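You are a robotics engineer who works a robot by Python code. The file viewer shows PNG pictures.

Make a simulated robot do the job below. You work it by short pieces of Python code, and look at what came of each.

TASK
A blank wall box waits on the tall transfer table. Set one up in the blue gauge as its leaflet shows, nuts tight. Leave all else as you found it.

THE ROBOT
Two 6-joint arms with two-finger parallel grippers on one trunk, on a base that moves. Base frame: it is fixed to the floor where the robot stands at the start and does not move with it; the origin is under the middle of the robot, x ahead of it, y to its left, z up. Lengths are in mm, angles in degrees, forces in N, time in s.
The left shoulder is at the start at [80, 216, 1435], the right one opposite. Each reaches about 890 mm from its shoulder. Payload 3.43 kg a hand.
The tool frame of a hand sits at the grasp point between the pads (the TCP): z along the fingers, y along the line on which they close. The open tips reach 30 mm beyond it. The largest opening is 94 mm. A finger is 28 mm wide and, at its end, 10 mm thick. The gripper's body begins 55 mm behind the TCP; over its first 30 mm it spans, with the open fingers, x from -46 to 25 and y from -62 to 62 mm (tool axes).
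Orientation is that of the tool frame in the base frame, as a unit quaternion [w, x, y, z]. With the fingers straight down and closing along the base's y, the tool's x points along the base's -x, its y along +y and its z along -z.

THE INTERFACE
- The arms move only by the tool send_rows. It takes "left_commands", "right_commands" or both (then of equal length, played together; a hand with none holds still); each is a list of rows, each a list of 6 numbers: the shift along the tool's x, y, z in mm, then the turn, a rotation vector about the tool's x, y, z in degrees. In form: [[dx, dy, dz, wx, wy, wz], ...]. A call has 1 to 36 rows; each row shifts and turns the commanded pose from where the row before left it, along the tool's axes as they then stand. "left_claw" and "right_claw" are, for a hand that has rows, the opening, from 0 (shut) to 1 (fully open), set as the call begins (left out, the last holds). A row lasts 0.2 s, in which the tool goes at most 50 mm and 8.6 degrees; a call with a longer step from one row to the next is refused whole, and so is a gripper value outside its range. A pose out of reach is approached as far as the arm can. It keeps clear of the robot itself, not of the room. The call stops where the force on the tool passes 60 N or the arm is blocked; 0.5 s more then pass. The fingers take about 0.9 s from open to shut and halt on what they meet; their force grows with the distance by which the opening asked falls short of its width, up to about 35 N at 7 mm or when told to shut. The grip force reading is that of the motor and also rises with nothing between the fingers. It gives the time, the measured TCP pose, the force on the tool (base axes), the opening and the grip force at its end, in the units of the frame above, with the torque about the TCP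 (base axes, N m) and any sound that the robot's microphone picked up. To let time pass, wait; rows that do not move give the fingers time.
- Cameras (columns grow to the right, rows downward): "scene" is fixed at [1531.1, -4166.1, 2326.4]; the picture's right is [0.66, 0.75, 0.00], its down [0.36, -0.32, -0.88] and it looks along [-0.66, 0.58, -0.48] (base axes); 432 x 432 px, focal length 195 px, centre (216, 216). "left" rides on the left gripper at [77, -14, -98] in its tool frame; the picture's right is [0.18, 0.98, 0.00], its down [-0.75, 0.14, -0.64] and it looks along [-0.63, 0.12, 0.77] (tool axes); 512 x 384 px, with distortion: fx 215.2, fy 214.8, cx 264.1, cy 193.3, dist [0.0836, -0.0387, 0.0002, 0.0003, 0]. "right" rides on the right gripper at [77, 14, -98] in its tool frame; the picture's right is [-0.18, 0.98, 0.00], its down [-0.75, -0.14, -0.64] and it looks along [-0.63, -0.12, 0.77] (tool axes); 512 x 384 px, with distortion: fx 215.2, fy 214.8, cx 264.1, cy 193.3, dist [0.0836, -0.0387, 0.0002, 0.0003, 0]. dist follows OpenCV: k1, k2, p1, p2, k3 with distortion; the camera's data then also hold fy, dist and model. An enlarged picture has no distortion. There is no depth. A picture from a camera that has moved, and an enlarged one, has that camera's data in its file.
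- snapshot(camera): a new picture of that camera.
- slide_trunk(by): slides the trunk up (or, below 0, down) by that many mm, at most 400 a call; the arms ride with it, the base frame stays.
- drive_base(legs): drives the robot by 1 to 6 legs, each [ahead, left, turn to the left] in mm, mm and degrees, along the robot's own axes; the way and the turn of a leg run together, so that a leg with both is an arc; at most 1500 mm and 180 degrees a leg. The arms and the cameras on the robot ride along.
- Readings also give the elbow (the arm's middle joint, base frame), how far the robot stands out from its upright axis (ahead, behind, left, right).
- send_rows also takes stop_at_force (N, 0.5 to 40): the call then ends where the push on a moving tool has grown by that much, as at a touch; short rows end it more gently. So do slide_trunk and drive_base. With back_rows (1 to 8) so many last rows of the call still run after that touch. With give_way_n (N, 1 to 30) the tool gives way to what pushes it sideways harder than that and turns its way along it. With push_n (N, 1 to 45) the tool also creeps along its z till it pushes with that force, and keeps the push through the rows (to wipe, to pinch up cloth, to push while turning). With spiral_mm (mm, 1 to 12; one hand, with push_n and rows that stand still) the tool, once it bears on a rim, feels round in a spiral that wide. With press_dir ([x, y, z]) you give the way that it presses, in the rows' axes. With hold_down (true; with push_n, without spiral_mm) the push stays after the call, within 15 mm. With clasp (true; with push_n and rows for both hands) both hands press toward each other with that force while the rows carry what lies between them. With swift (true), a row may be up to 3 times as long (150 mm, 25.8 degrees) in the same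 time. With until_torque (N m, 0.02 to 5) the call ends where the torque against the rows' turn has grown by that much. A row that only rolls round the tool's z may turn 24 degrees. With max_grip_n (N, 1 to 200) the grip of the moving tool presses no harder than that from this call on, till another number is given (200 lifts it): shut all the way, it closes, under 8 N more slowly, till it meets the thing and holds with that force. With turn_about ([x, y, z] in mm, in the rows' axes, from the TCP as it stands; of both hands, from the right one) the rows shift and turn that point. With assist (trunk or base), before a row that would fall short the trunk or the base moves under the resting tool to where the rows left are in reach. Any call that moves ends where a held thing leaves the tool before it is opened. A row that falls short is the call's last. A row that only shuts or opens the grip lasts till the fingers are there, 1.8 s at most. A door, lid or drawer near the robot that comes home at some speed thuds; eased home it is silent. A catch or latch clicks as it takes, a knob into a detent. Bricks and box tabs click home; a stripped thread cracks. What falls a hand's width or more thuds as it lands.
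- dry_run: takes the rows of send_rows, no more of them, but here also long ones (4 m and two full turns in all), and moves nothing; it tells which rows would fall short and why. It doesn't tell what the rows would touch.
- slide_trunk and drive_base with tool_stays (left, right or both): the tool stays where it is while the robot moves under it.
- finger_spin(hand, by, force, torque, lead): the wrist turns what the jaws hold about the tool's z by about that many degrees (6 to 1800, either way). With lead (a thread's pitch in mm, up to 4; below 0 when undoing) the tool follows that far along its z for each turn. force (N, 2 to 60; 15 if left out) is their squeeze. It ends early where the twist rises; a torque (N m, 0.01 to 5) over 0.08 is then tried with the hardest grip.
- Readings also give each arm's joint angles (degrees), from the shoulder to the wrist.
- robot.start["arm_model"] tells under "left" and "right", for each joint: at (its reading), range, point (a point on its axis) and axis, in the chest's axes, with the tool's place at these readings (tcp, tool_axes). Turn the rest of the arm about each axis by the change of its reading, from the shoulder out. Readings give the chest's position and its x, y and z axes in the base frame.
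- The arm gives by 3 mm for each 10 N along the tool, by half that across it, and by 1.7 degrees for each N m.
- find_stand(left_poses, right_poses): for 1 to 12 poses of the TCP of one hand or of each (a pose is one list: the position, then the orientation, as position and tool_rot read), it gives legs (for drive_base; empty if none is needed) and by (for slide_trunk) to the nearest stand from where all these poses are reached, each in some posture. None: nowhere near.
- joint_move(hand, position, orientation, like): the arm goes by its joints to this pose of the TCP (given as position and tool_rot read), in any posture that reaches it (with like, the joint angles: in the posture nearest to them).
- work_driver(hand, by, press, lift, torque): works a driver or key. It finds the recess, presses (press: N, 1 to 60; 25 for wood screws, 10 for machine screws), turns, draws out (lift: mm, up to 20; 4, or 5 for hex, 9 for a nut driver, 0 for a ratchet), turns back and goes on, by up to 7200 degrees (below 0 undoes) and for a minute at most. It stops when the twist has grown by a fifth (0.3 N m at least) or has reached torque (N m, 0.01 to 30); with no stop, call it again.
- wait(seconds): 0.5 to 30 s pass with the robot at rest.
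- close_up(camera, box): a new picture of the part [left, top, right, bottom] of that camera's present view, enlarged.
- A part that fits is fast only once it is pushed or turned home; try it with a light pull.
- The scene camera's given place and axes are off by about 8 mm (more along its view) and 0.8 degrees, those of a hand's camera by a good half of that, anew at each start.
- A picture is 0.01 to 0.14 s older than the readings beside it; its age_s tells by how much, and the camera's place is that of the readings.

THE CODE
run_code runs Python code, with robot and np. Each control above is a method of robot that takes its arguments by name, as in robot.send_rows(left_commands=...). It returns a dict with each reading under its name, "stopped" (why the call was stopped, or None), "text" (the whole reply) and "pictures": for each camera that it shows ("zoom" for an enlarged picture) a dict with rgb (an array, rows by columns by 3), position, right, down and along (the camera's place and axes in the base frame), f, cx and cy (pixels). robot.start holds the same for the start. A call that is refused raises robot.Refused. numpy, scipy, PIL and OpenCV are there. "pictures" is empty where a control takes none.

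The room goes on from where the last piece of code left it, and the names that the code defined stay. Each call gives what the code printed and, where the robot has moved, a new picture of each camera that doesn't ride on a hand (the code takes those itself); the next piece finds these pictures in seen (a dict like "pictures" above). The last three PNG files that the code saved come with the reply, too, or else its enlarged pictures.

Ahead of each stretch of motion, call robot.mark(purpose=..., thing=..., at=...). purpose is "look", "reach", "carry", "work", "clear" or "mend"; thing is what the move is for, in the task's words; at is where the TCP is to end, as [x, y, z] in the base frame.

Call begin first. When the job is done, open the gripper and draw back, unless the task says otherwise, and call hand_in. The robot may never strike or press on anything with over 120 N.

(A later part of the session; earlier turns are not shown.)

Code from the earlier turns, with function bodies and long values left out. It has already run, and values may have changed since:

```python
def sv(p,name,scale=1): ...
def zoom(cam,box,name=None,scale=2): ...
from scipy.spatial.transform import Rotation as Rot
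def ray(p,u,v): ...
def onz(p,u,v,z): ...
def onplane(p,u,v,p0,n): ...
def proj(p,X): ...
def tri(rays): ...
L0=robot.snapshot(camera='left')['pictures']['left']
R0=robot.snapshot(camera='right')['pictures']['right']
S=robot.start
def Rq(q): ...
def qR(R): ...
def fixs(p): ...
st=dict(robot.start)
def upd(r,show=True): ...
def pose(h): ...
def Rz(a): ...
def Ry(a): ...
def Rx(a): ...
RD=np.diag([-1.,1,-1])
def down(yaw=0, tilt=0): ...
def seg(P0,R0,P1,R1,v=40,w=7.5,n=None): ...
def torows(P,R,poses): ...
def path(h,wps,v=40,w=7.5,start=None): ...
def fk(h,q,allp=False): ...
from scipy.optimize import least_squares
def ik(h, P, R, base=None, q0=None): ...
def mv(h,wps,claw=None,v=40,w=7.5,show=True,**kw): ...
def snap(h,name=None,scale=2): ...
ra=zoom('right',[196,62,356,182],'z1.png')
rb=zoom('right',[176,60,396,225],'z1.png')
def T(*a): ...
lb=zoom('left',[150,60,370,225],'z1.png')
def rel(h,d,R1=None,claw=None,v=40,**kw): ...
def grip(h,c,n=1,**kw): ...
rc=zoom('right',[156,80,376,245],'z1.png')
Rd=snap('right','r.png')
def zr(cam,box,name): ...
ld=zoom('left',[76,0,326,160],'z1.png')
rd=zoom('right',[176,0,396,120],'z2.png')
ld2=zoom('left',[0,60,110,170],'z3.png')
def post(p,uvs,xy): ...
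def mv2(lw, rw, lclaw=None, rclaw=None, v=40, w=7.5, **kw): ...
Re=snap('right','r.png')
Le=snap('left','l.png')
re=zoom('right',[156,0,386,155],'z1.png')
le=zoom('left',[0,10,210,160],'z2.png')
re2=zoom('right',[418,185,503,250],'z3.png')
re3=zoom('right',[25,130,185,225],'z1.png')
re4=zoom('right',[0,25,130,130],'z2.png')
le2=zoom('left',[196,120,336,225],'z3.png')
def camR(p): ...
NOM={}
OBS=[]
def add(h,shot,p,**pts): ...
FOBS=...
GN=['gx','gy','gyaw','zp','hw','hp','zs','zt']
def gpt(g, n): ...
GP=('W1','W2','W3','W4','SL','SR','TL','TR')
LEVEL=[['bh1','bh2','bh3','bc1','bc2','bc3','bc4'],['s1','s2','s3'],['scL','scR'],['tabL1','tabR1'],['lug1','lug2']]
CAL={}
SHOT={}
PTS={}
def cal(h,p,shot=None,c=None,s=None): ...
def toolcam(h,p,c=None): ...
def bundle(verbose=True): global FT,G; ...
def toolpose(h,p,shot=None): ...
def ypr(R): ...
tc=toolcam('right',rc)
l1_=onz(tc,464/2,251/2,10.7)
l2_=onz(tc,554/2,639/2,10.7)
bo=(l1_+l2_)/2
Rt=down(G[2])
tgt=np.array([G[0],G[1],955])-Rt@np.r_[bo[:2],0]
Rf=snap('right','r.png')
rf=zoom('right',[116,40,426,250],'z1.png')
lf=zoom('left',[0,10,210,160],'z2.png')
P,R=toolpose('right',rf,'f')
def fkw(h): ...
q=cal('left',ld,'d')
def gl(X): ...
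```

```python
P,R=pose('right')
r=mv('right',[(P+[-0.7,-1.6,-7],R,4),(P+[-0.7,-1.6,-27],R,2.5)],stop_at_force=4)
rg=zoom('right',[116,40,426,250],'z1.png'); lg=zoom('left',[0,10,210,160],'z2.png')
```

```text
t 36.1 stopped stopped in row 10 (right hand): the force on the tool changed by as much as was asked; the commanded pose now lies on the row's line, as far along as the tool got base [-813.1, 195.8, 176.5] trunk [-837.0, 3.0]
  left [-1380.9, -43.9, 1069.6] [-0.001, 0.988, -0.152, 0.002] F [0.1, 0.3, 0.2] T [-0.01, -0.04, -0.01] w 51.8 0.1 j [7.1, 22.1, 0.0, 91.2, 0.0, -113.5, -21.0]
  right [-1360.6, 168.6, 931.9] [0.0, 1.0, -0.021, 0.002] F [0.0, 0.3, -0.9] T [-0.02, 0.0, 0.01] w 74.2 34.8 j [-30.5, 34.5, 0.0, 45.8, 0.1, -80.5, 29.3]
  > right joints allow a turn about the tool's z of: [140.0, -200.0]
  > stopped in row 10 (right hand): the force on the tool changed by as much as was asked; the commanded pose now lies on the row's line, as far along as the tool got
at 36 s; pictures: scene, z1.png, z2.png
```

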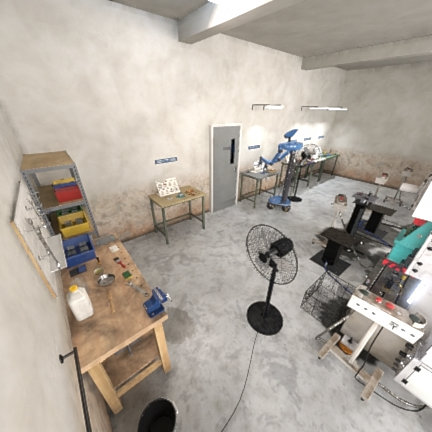

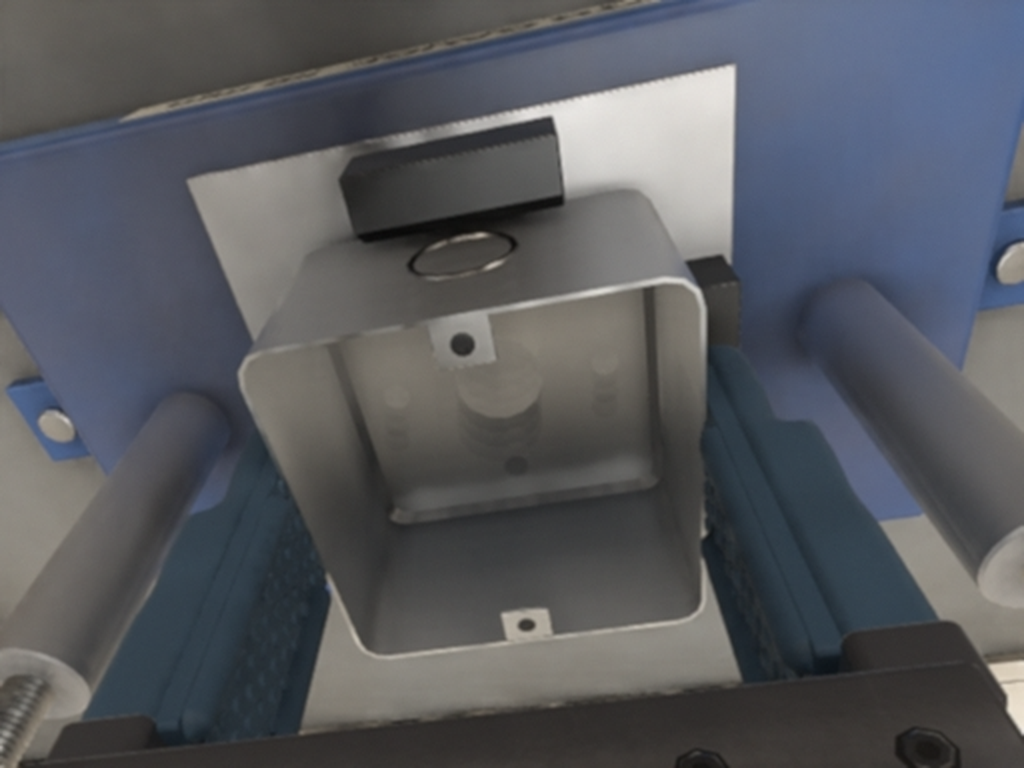

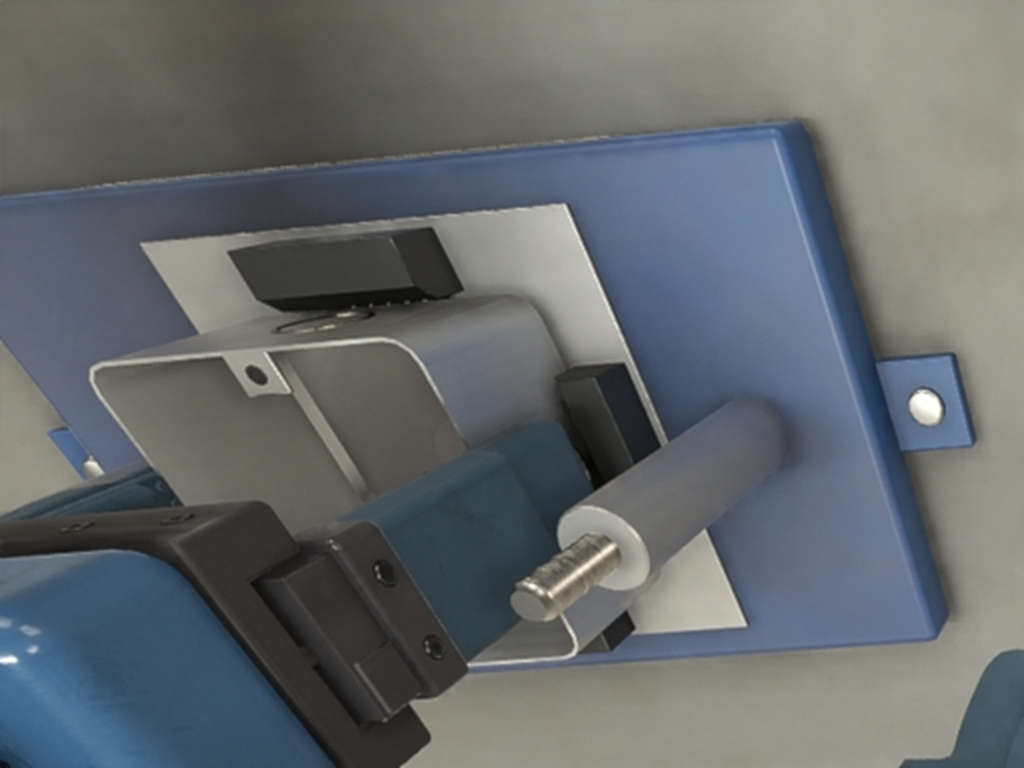

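```python
q=cal('right',re2,'e'); ZB=851
print([onz(q,u/2,v/2,ZB) for u,v in [(482,130),(134,399)]])
for h in (866,869,872):
    c=np.array([onz(q,u/2,v/2,h) for u,v in [(568,219),(867,340),(487,591),(202,488)]]); print(h,c.round(1).tolist(),c.mean(0),[round(np.linalg.norm(c[i]-c[i-1]),1) for i in range(4)],[round(np.degrees(np.arctan2(*(c[i]-c[i-1])[1::-1]))%90,1) for i in range(4)])
for h in (905,910,915): print(onz(q,715/2,624/2,h))
q=cal('left',Le,'e')
print('leaflet',[onz(q,u/2,v/2,ZB) for u,v in [(494,354),(513,486)]],'bench',[onz(q,u/2,v/2,ZB) for u,v in [(965,0),(752,510)]])
q=cal('right',Rd,'d'); print('bench',[onz(q,u/2,v/2,ZB) for u,v in [(232,0),(375,285)]])
q=cal('right',re4,'e'); print('rack',[onz(q,u/2,v/2,ZB) for u,v in [(720,129),(928,498)]],[onz(q,u/2,v/2,ZB+38) for u,v in [(578,157),(827,558)]],onz(q,364/2,469/2,ZB+56),onz(q,50/2,533/2,ZB+54))
print(robot.find_stand(left_poses=[[-1680,-110,925]+qR(down(200))])['text'])
```

```text
[array([-1619.98,  -130.79,   851.  ]), array([-1673.17,   -92.13,   851.  ])]
866 [[-1626.2, -135.5, 866.0], [-1665.3, -190.1, 866.0], [-1719.7, -151.0, 866.0], [-1680.0, -96.4, 866.0]] [-1672.8   -143.23   866.  ] [np.float64(66.5), np.float64(67.2), np.float64(67.0), np.float64(67.5)] [np.float64(54.0), np.float64(54.4), np.float64(54.3), np.float64(54.0)]
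869 [[-1622.7, -132.6, 869.0], [-1661.4, -186.6, 869.0], [-1715.3, -147.9, 869.0], [-1676.0, -93.9, 869.0]] [-1668.84  -140.25   869.  ] [np.float64(65.8), np.float64(66.5), np.float64(66.3), np.float64(66.8)] [np.float64(54.0), np.float64(54.4), np.float64(54.3), np.float64(54.0)]
872 [[-1619.2, -129.7, 872.0], [-1657.6, -183.2, 872.0], [-1710.8, -144.8, 872.0], [-1671.9, -91.4, 872.0]] [-1664.88  -137.28   872.  ] [np.float64(65.2), np.float64(65.8), np.float64(65.6), np.float64(66.1)] [np.float64(54.0), np.float64(54.4), np.float64(54.3), np.float64(54.0)]
[-1678.22  -147.42   905.  ]
[-1670.52  -141.63   910.  ]
[-1662.82  -135.84   915.  ]
leaflet [array([-1519.95,    -0.96,   851.  ]), array([-1711.56,     8.83,   851.  ])] bench [array([-1320.35,  -289.88,   851.  ]), array([-1788.7,  -274.5,   851. ])]
bench [array([-1322.6 ,   624.39,   851.  ]), array([-1539.71,   635.53,   851.  ])]
rack [array([-1262.34,   353.78,   851.  ]), array([-1321.52,   356.37,   851.  ])] [array([-1262.78,   352.15,   889.  ]), array([-1321.25,   354.53,   889.  ])] [-1290.63   402.73   907.  ] [-1287.2    462.53   905.  ]
legs: [[225.0, 150.0, 0.0]]
by: -200.0
at 36 s; pictures: scene
```

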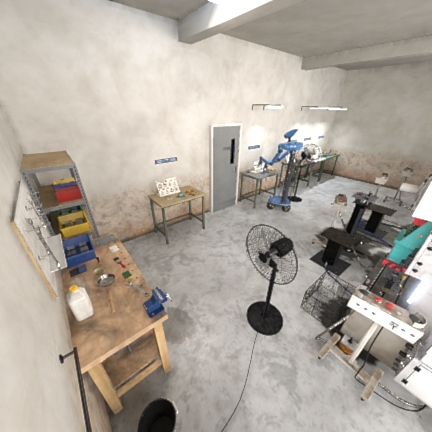

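```python
zq=fixs(zoom('scene',[230,110,410,290]))
for nm,a,b in (('bottom',(487,510),(445,522)),('top',(502,245),(456,245))):
    for hw in (100,150,200,250):
        print(nm,hw,onplane(zq,a[0]/2,a[1]/2,[0,102.6+hw,0],[0,1,0])-[237,102.6,0],onplane(zq,b[0]/2,b[1]/2,[0,102.6-hw,0],[0,1,0])-[237,102.6,0])
for bx,by,cz in [(-1045,110,1505),(-1060,110,1505),(-1000,110,1405),(-980,110,1380)]:
    print(bx,by,cz,[ik('left',[-1668.8,-140.3,z],down(144.2),(bx,by,176.5,cz)) for z in (919,1000)])
print(st['stands out'])
zz=fixs(zoom('scene',[255,140,330,215],'z1.png'))
```

```text
bottom 100 [215.35 100.   301.21] [ 118.96 -100.    272.73]
bottom 150 [203.01 150.   278.03] [ 133.06 -150.    297.36]
bottom 200 [190.66 200.   254.85] [ 147.15 -200.    321.99]
bottom 250 [178.31 250.   231.67] [ 161.25 -250.    346.62]
top 100 [ -38.52  100.   1444.4 ] [-145.29 -100.   1455.76]
top 150 [ -53.77  150.   1434.3 ] [-128.02 -150.   1466.2 ]
top 200 [ -69.03  200.   1424.21] [-110.76 -200.   1476.64]
top 250 [ -84.28  250.   1414.11] [ -93.49 -250.   1487.08]
-1045 110 1505 [(array([  7.8,  32.9,   0. ,  46. ,  -0. , -79. , -40.1]), 0.0), (array([  7.8,  29.9,   0. ,  65.9,  -0. , -95.8, -40.1]), 0.0)]
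-1060 110 1505 [(array([  7.9,  29.1,   0. ,  52.5,  -0. , -81.6, -40.2]), 0.0), (array([  7.9,  27.1,   0. ,  70.5,  -0. , -97.6, -40.2]), 0.0)]
-1000 110 1405 [(array([  7.5,  39.4,   0. ,  52.8,  -0. , -92.2, -39.8]), 0.0), (array([   7.5,   40.2,    0. ,   65.9,   -0. , -106.1,  -39.8]), 0.0)]
-980 110 1380 [(array([  7.3,  44. ,   0. ,  48.8,  -0. , -92.8, -39.6]), 0.0), (array([   7.3,   45. ,    0. ,   61.5,   -0. , -106.5,  -39.6]), 0.0)]
[602.0, 341.0, 356.0, 355.0]
at 36 s; pictures: z1.png
```

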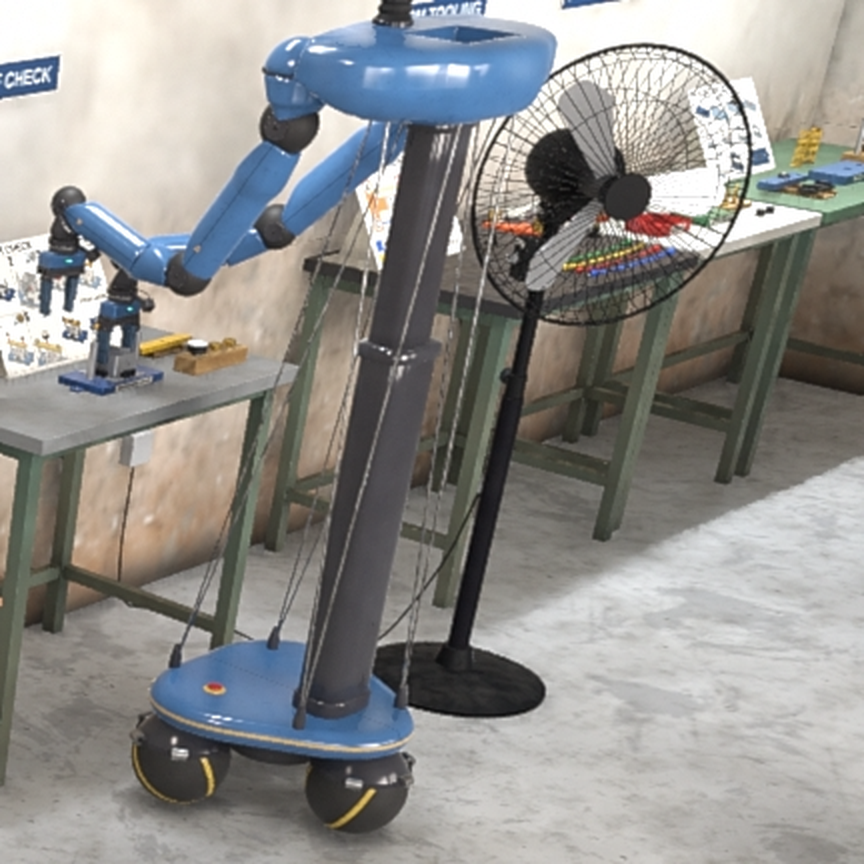

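```python
robot.mark(purpose='clear',thing='blank wall box',at=[-1360,169,1045])
P,R=pose('right')
rows=[[0]*6]*3+path('right',[(P+[0,0,113],R,28)])
upd(robot.send_rows(right_commands=rows,right_claw=0.9))
Rh=snap('right'); rh=zoom('right',[146,0,396,180],'z1.png')
robot.mark(purpose='reach',thing='red plug',at=[-1620,-165,1050])
mv2(([-1403,-109,1050],down(144.2)),([-1285,480,1045],down(222)),rclaw=0.58,v=40)
Ri=snap('right','r.png'); Li=snap('left','l.png')
```

```text
t 38.5 stopped None base [-813.0, 195.8, 176.5] trunk [-837.0, 3.0]
  left [-1380.4, -43.9, 1070.0] [-0.001, 0.988, -0.152, 0.001] F [0.3, 0.2, -0.3] T [0.02, 0.02, 0.0] w 51.8 0.0 j [7.1, 22.1, 0.0, 91.2, 0.0, -113.5, -21.0]
  right [-1360.1, 168.3, 1044.6] [-0.001, 1.0, -0.021, 0.002] F [-0.2, -0.5, -0.6] T [0.01, 0.02, 0.03] w 84.1 0.1 j [-30.6, 32.2, 0.0, 70.1, 0.1, -102.5, 29.4]
  > right joints allow a turn about the tool's z of: [140.0, -200.0]
t 40.9 stopped None base [-813.0, 195.8, 176.5] trunk [-837.0, 3.0]
  left [-1402.6, -109.9, 1049.7] [0.003, 0.952, -0.306, 0.001] F [-0.2, -0.5, 0.4] T [0.0, -0.01, -0.03] w 51.8 0.0 j [14.1, 26.0, 0.0, 81.4, -0.3, -107.4, -46.4]
  right [-1285.4, 481.8, 1045.3] [0.0, 0.933, 0.361, -0.001] F [0.2, 0.0, 0.0] T [0.0, 0.03, 0.0] w 54.1 0.1 j [5.7, 11.2, 0.0, 102.5, 0.2, -113.6, -51.5]
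  > left joints allow a turn about the tool's z of: [120.0, -210.0]
  > right joints allow a turn about the tool's z of: [220.0, -120.0]
at 41 s; pictures: scene, z1.png, r.png, l.png
```

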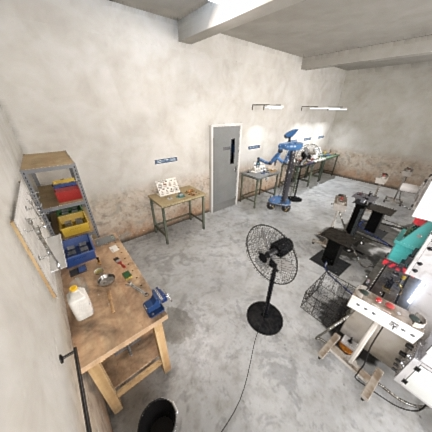

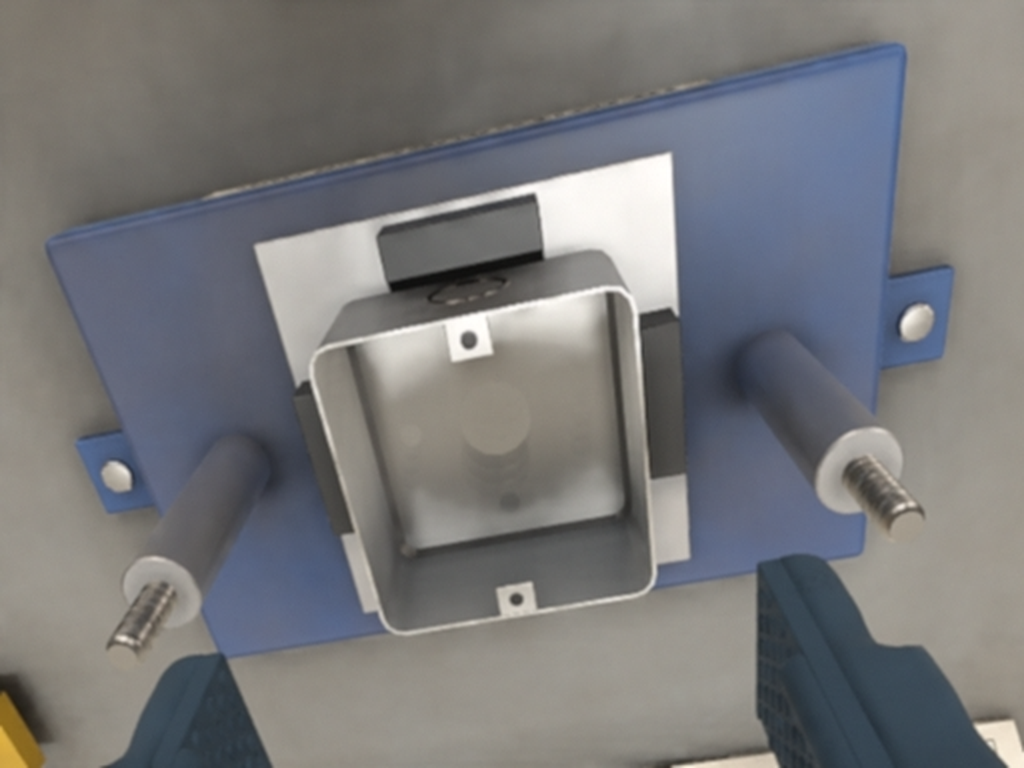

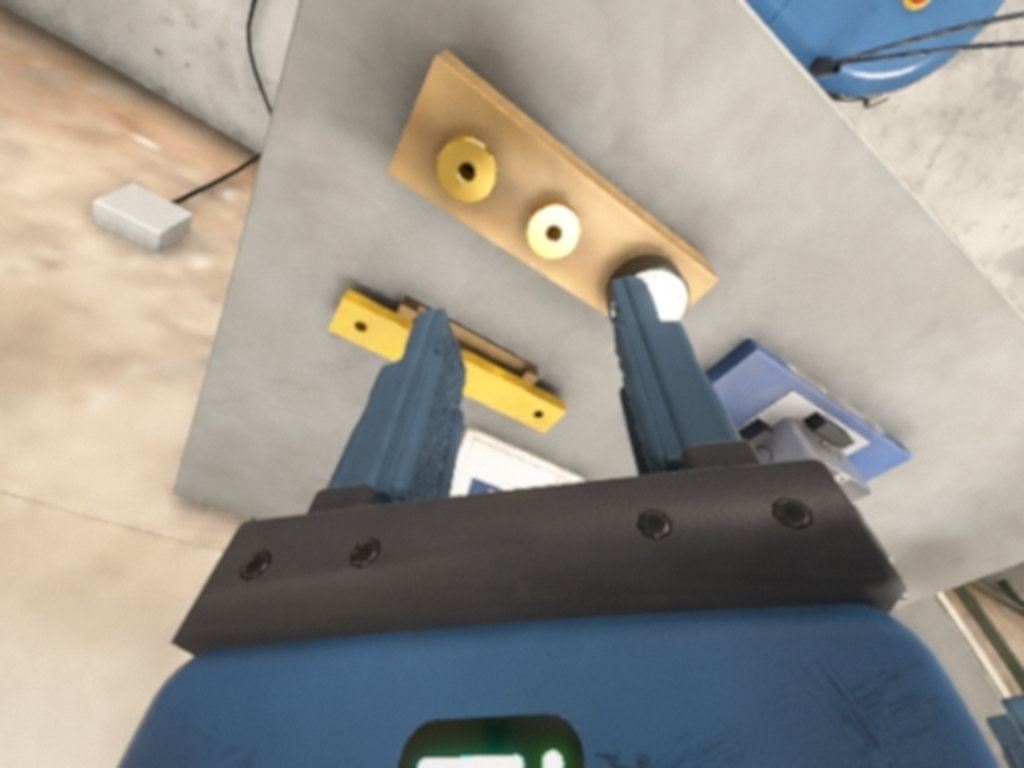

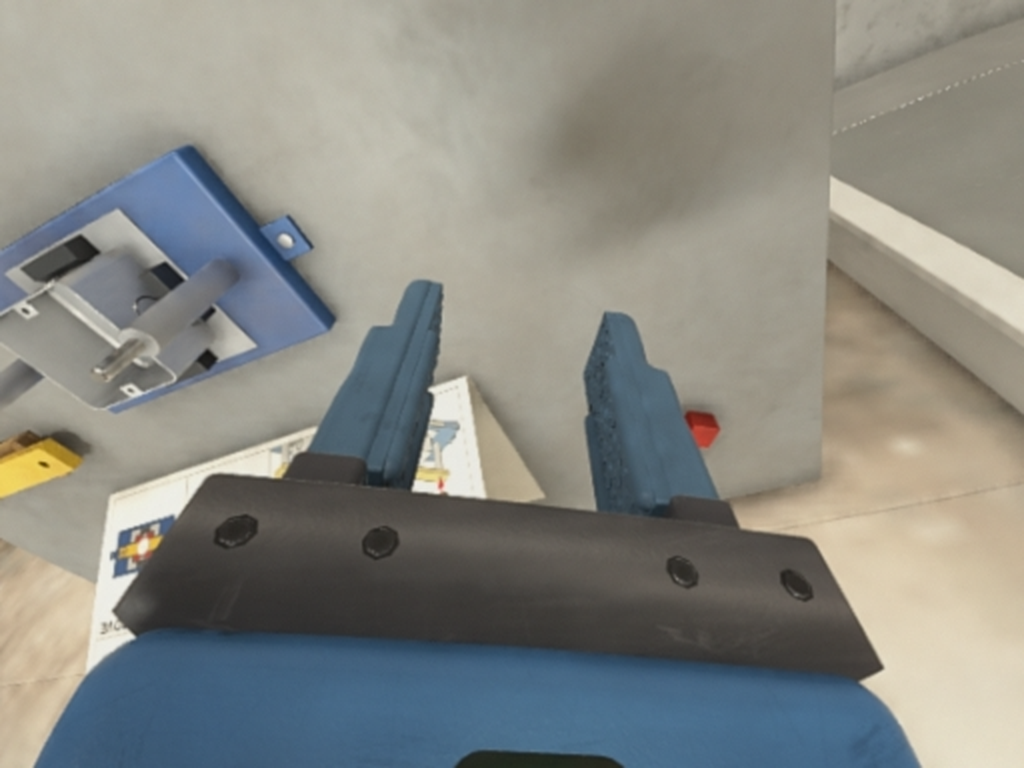

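```python
ri=zoom('right',[190,20,370,165],'z1.png')
ri2=zoom('right',[155,135,295,230],'z2.png')
li=zoom('left',[0,65,190,250],'z3.png')
q=cal('right',Ri); print('front edge',[onz(q,u/2,v/2,ZB) for u,v in [(746,0),(1023,318)]])
print('rod foot',onz(q,820/2,66/2,290))
```

```text
front edge [array([-1158.68,   435.58,   851.  ]), array([-1175.  ,   116.94,   851.  ])]
rod foot [-1041.97   107.66   290.  ]
at 41 s; pictures: z1.png, z2.png, z3.png
```

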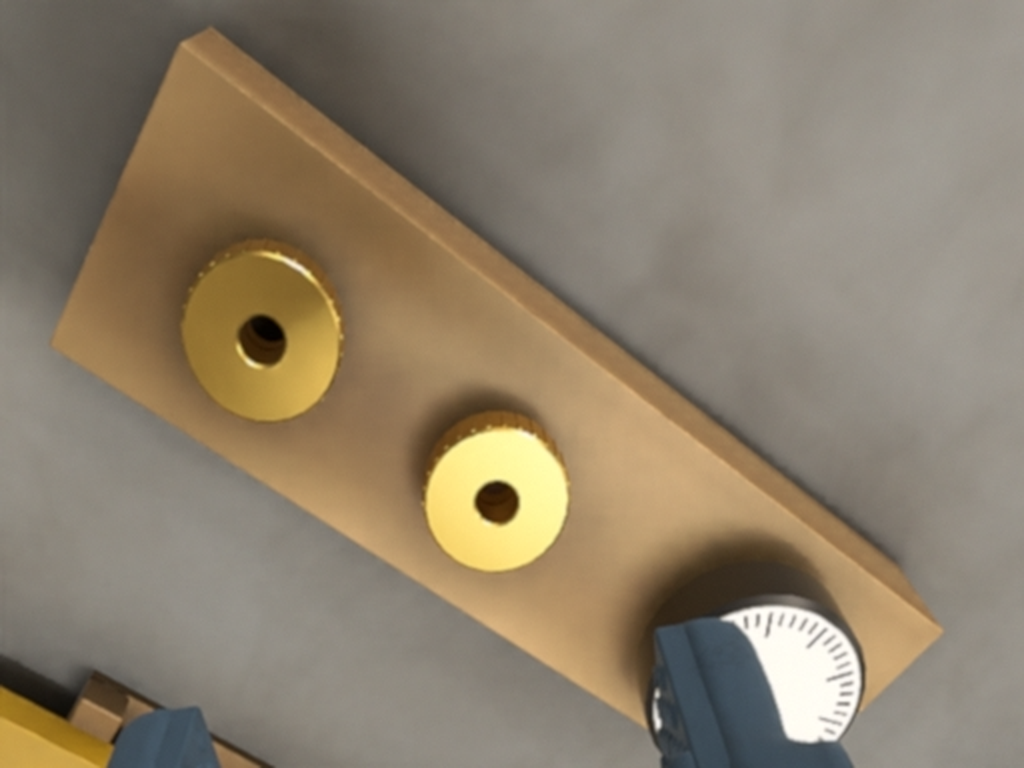

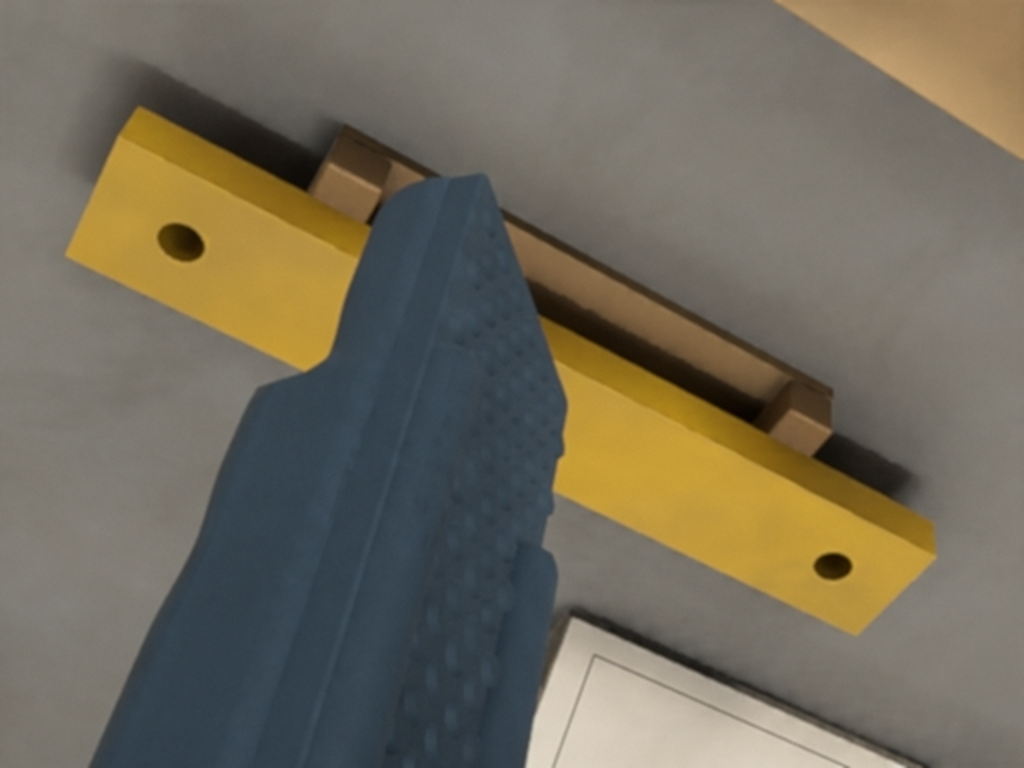

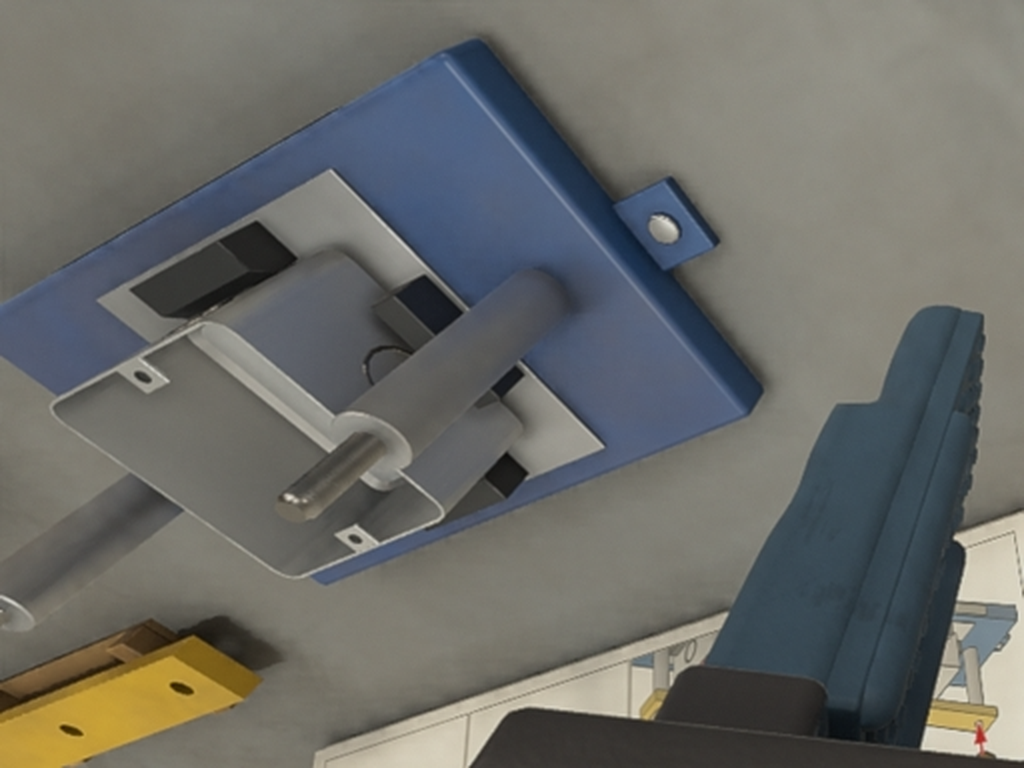

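```python
add('right','h',rh,W1=(254,245),W2=(671,153),W3=(690,558),scL=(916,322),scR=(117,477),tabL1=(952,267),tabR1=(77,441),TR=(122,655),TL=(907,526),SL=(859,470),SR=(162,592),BL1=(469,340),BL2=(516,599))
add('left','i',li,W1=(97,301),W2=(331,169),W3=(604,447),scL=(663,228),TL=(291,508),SL=(372,445),BL1=(143,376),BL2=(356,539),bh1=(181,688),bh2=(71,730),lfR=(316,753))
add('right','i',ri2,bh1=(833,566),bh3=(181,243),bc1=(936,556),bc2=(857,635),bc3=(121,134),bc4=(66,255),lfR=(572,617))
add('right','i',ri,n1=(497,502),rk1=(942,631)); add('right','e',re4,n1=(50,533),rk1=(578,157))
LEVEL.append(['BL1','BL2'])
bundle()
q=cal('right',Ri,'i')
# scene camera re-aimed on the gauge's left stud
def plane(p,a,b):
    o,d1=ray(p,a[0]/2,a[1]/2); _,d2=ray(p,b[0]/2,b[1]/2); n=np.cross(d1,d2); n/=np.linalg.norm(n); return n,n@o
print('foot',T((q,820,66),(zz,176,660)))
print('check stud in scene',proj(zz,gpt(G,'TL'))*2,proj(zz,PTS['scL'])*2)
for a in ([(838,60),(1023,12)],[(838,62),(1023,44)]):
    for b in ([(180,645),(372,125)],[(180,645),(400,125)]):
        n1,d1=plane(q,*a); n2,d2=plane(zz,*b)
        for zq_ in (800,1400):
            X=np.linalg.solve(np.array([n1,n2,[0,0,1]]),[d1,d2,zq_]); print(Rz(176.5).T@(X-[-813,195.8,0]),end=' ')
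        print()
```

```text
res left d tabL1 [0.36 1.27]
  res left i SL [-0.32 -1.96]
chi2 125.777552289505 dof 186
cal {'left': array([-0.27,  0.14,  0.02,  2.71, -3.89, -0.69]), 'right': array([-0.08, -0.42, -0.15, -0.38, -1.93, -2.54])} sd [0.08 0.09 0.08 0.25 0.49 1.09 0.08 0.08 0.07 0.29 0.5  1.01]
ft [13.55  0.88 29.55]
G {'gx': -1360.48, 'gy': 168.84, 'gyaw': 177.46, 'zp': 870.44, 'hw': 53.93, 'hp': 78.22, 'zs': 952.47, 'zt': 980.62} [0.55 0.37 0.08 1.08 0.12 0.18 1.03 1.02]
('left', 'd') [ 0.01  0.07 -0.05 -0.77  0.52  0.27]
('left', 'e') [-0.01  0.01  0.07 -0.83 -0.04  0.92]
('left', 'i') [ 0.02 -0.02 -0.03  0.37  0.4  -0.15]
('right', 'a') [-0.03 -0.02 -0.03 -0.04 -0.6  -0.2 ]
('right', 'b') [-0.   -0.02 -0.01 -0.25  0.35  0.17]
('right', 'c') [0.03 0.04 0.03 0.28 0.25 0.03]
('right', 'd') [-0.05 -0.    0.03  0.   -0.55 -0.25]
('right', 'e') [ 0.02 -0.01 -0.04  0.75 -0.15 -0.72]
('right', 'f') [-0.05 -0.07 -0.01  0.73  0.36 -1.01]
('right', 'h') [ 0.01  0.02  0.07 -0.3  -1.09  0.37]
('right', 'i') [ 0.02  0.02 -0.03  0.05  0.54  0.56]
{'BL1': [-1327.8, 167.3, 920.5], 'BL2': [-1393.1, 170.0, 920.5], 'bc1': [-1416.0, 365.5, 876.9], 'bc2': [-1447.6, 367.1, 877.0], 'bc3': [-1407.2, 557.1, 876.9], 'bc4': [-1439.1, 558.7, 877.0], 'bh1': [-1430.9, 384.4, 877.0], 'bh2': [-1427.5, 462.3, 877.0], 'bh3': [-1424.0, 540.2, 877.0], 'lfR': [-1500.4, 419.8, 854.1], 'lug1': [866.9, -111.6, 1048.8], 'lug2': [932.3, -113.4, 1048.8], 'lugf': [-1327.5, 169.2, 945.0], 'n1': [-1287.1, 465.9, 902.3], 'pin1': [853.5, -79.0, 1074.4], 'pin2': [869.0, -64.3, 1074.5], 'rk1': [-1262.4, 355.1, 885.2], 's1': [862.5, -159.7, 998.7], 's2': [888.7, -177.8, 998.7], 's3': [853.9, -117.4, 998.7], 'scL': [-1365.7, 46.5, 857.0], 'scR': [-1354.8, 291.0, 857.0], 'tabL1': [-1354.4, 36.4, 853.2], 'tabR1':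 [-1342.9, 300.3, 853.2]}
foot (array([-1045.6,   108.5,   293.9]), array([3.3, 3.3]))
check stud in scene [[ 94.64 337.48]] [[ 75.63 395.12]]
[193.14 -18.06 800.  ] [ 129.37 -134.16 1400.  ] 
[145.35  21.32 800.  ] [  21.93  -45.64 1400.  ] 
[117.47 111.76 800.  ] [ -54.3   180.95 1400.  ] 
[ 56.03 181.08 800.  ] [-190.93  335.1  1400.  ]
at 41 s; pictures: none, as the robot has not moved
```

```python
print(ik('left',[-1668.8,-140.3,919],down(144.2),(-975,140,176.5,1395)),ik('right',[-1427.5,462.3,893],down(267.5),(-975,140,176.5,1395)),ik('right',[-1427.5,462.3,935],down(267.5),(-975,140,176.5,1395)))
robot.mark(purpose='reach',thing='red plug',at=[-1669,-140,919])
r=upd(robot.drive_base(legs=[[158,66,0]]))
Rj=snap('right','r.png'); Lj=snap('left','l.png')
zz2=fixs(zoom('scene',[235,135,315,215],'z1.png'))
```

```text
(array([ 10.1,  46.8,   0. ,  40.9,  -0. , -87.6, -42.4]), 0.0) (array([  11.3,    7.6,    0. ,   99.3,    0. , -106.9, -102.3]), 0.0) (array([  11.3,    9.2,    0. ,  105. ,    0. , -114.2, -102.3]), 0.0)
t 42.8 stopped None base [-969.5, 140.2, 176.5] trunk [-836.0, 4.0]
  left [-1565.4, -167.1, 1047.6] [0.002, 0.952, -0.305, 0.002] F [-0.5, -0.3, 0.8] T [0.02, -0.03, -0.01] w 51.8 0.0 j [14.1, 26.1, 0.0, 81.3, -0.3, -107.4, -46.3]
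  right [-1450.1, 426.4, 1045.4] [0.0, 0.932, 0.361, 0.0] F [-0.2, -0.6, 0.1] T [-0.03, -0.02, -0.01] w 54.1 0.1 j [5.7, 11.3, 0.0, 102.4, 0.1, -113.7, -51.4]
at 43 s; pictures: scene, r.png, l.png, z1.png
```

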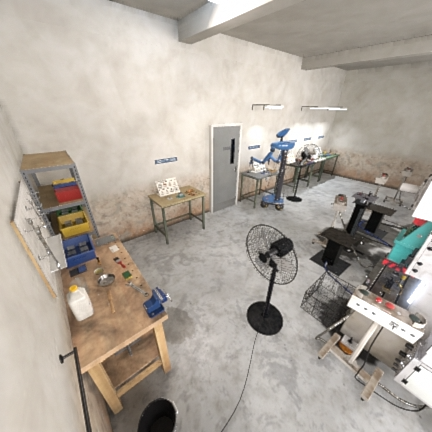

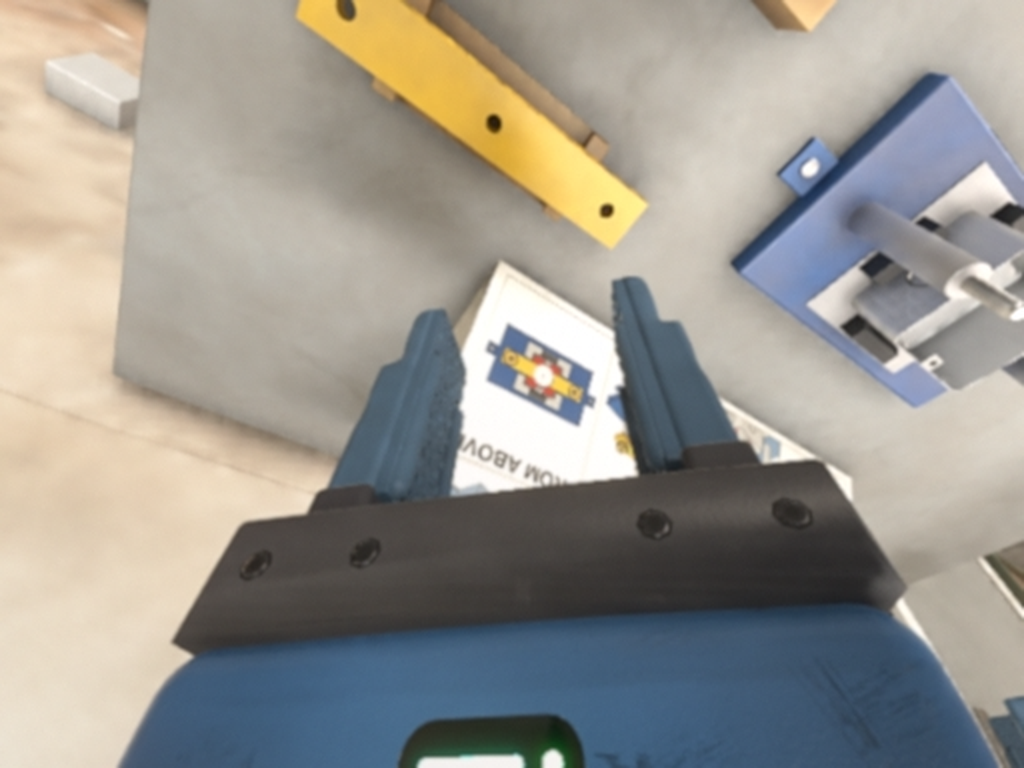

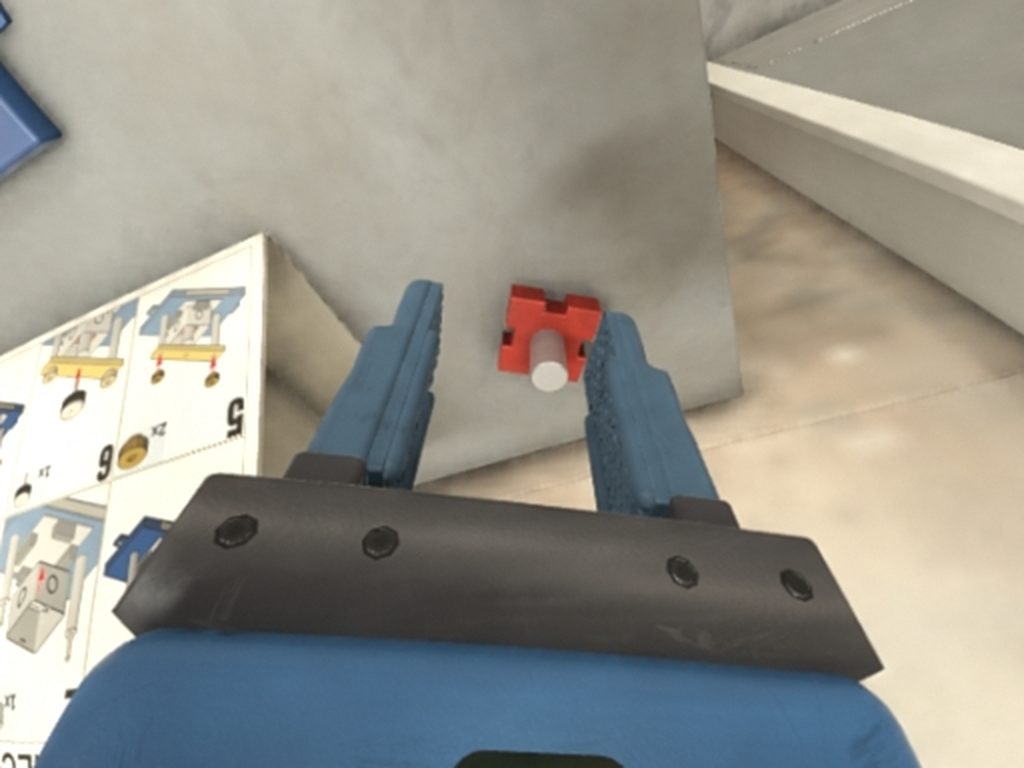

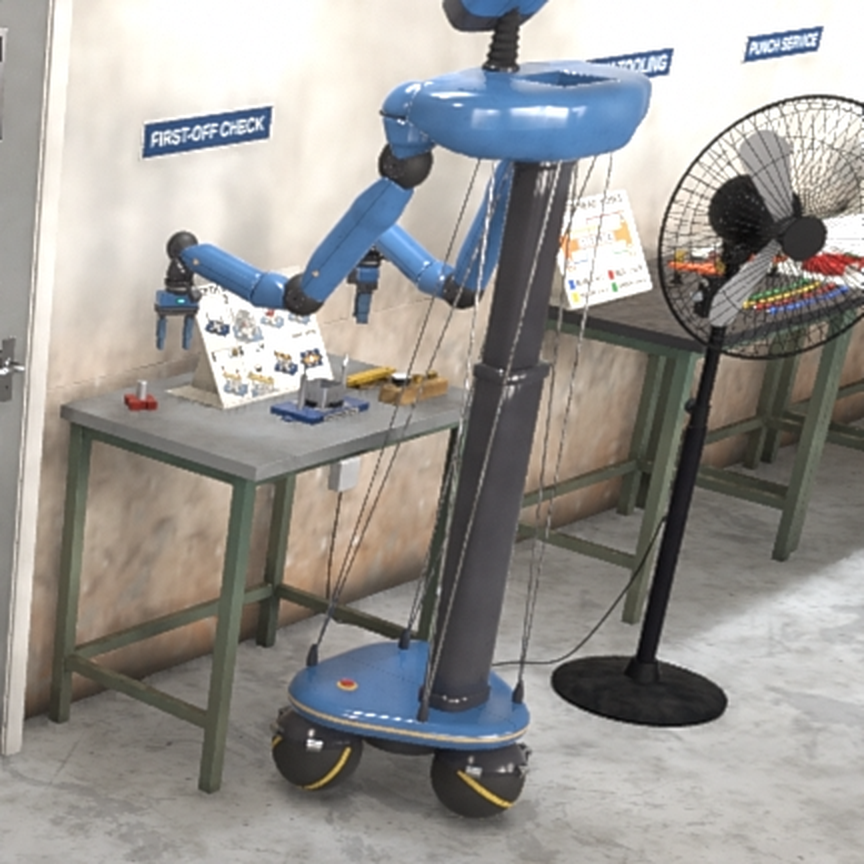

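```python
a7=zr('left',[0,195,130,370],'z1.png')
lj=zoom('left',[230,135,320,202],'z2.png')
rj=zoom('right',[140,0,340,140],'z3.png')
print(Lj['position'],lj['position'],st['chest axes'],st['chest position'])
```

```text
[-1493.9  -200.3  1147.5] [-1493.9  -200.3  1147.5] [[-0.9982, 0.0606, -0.0021], [-0.0606, -0.9982, -0.0005], [-0.0021, -0.0004, 1.0]] [-974.9, 138.4, 1504.5]
at 43 s; pictures: z1.png, z2.png, z3.png
```

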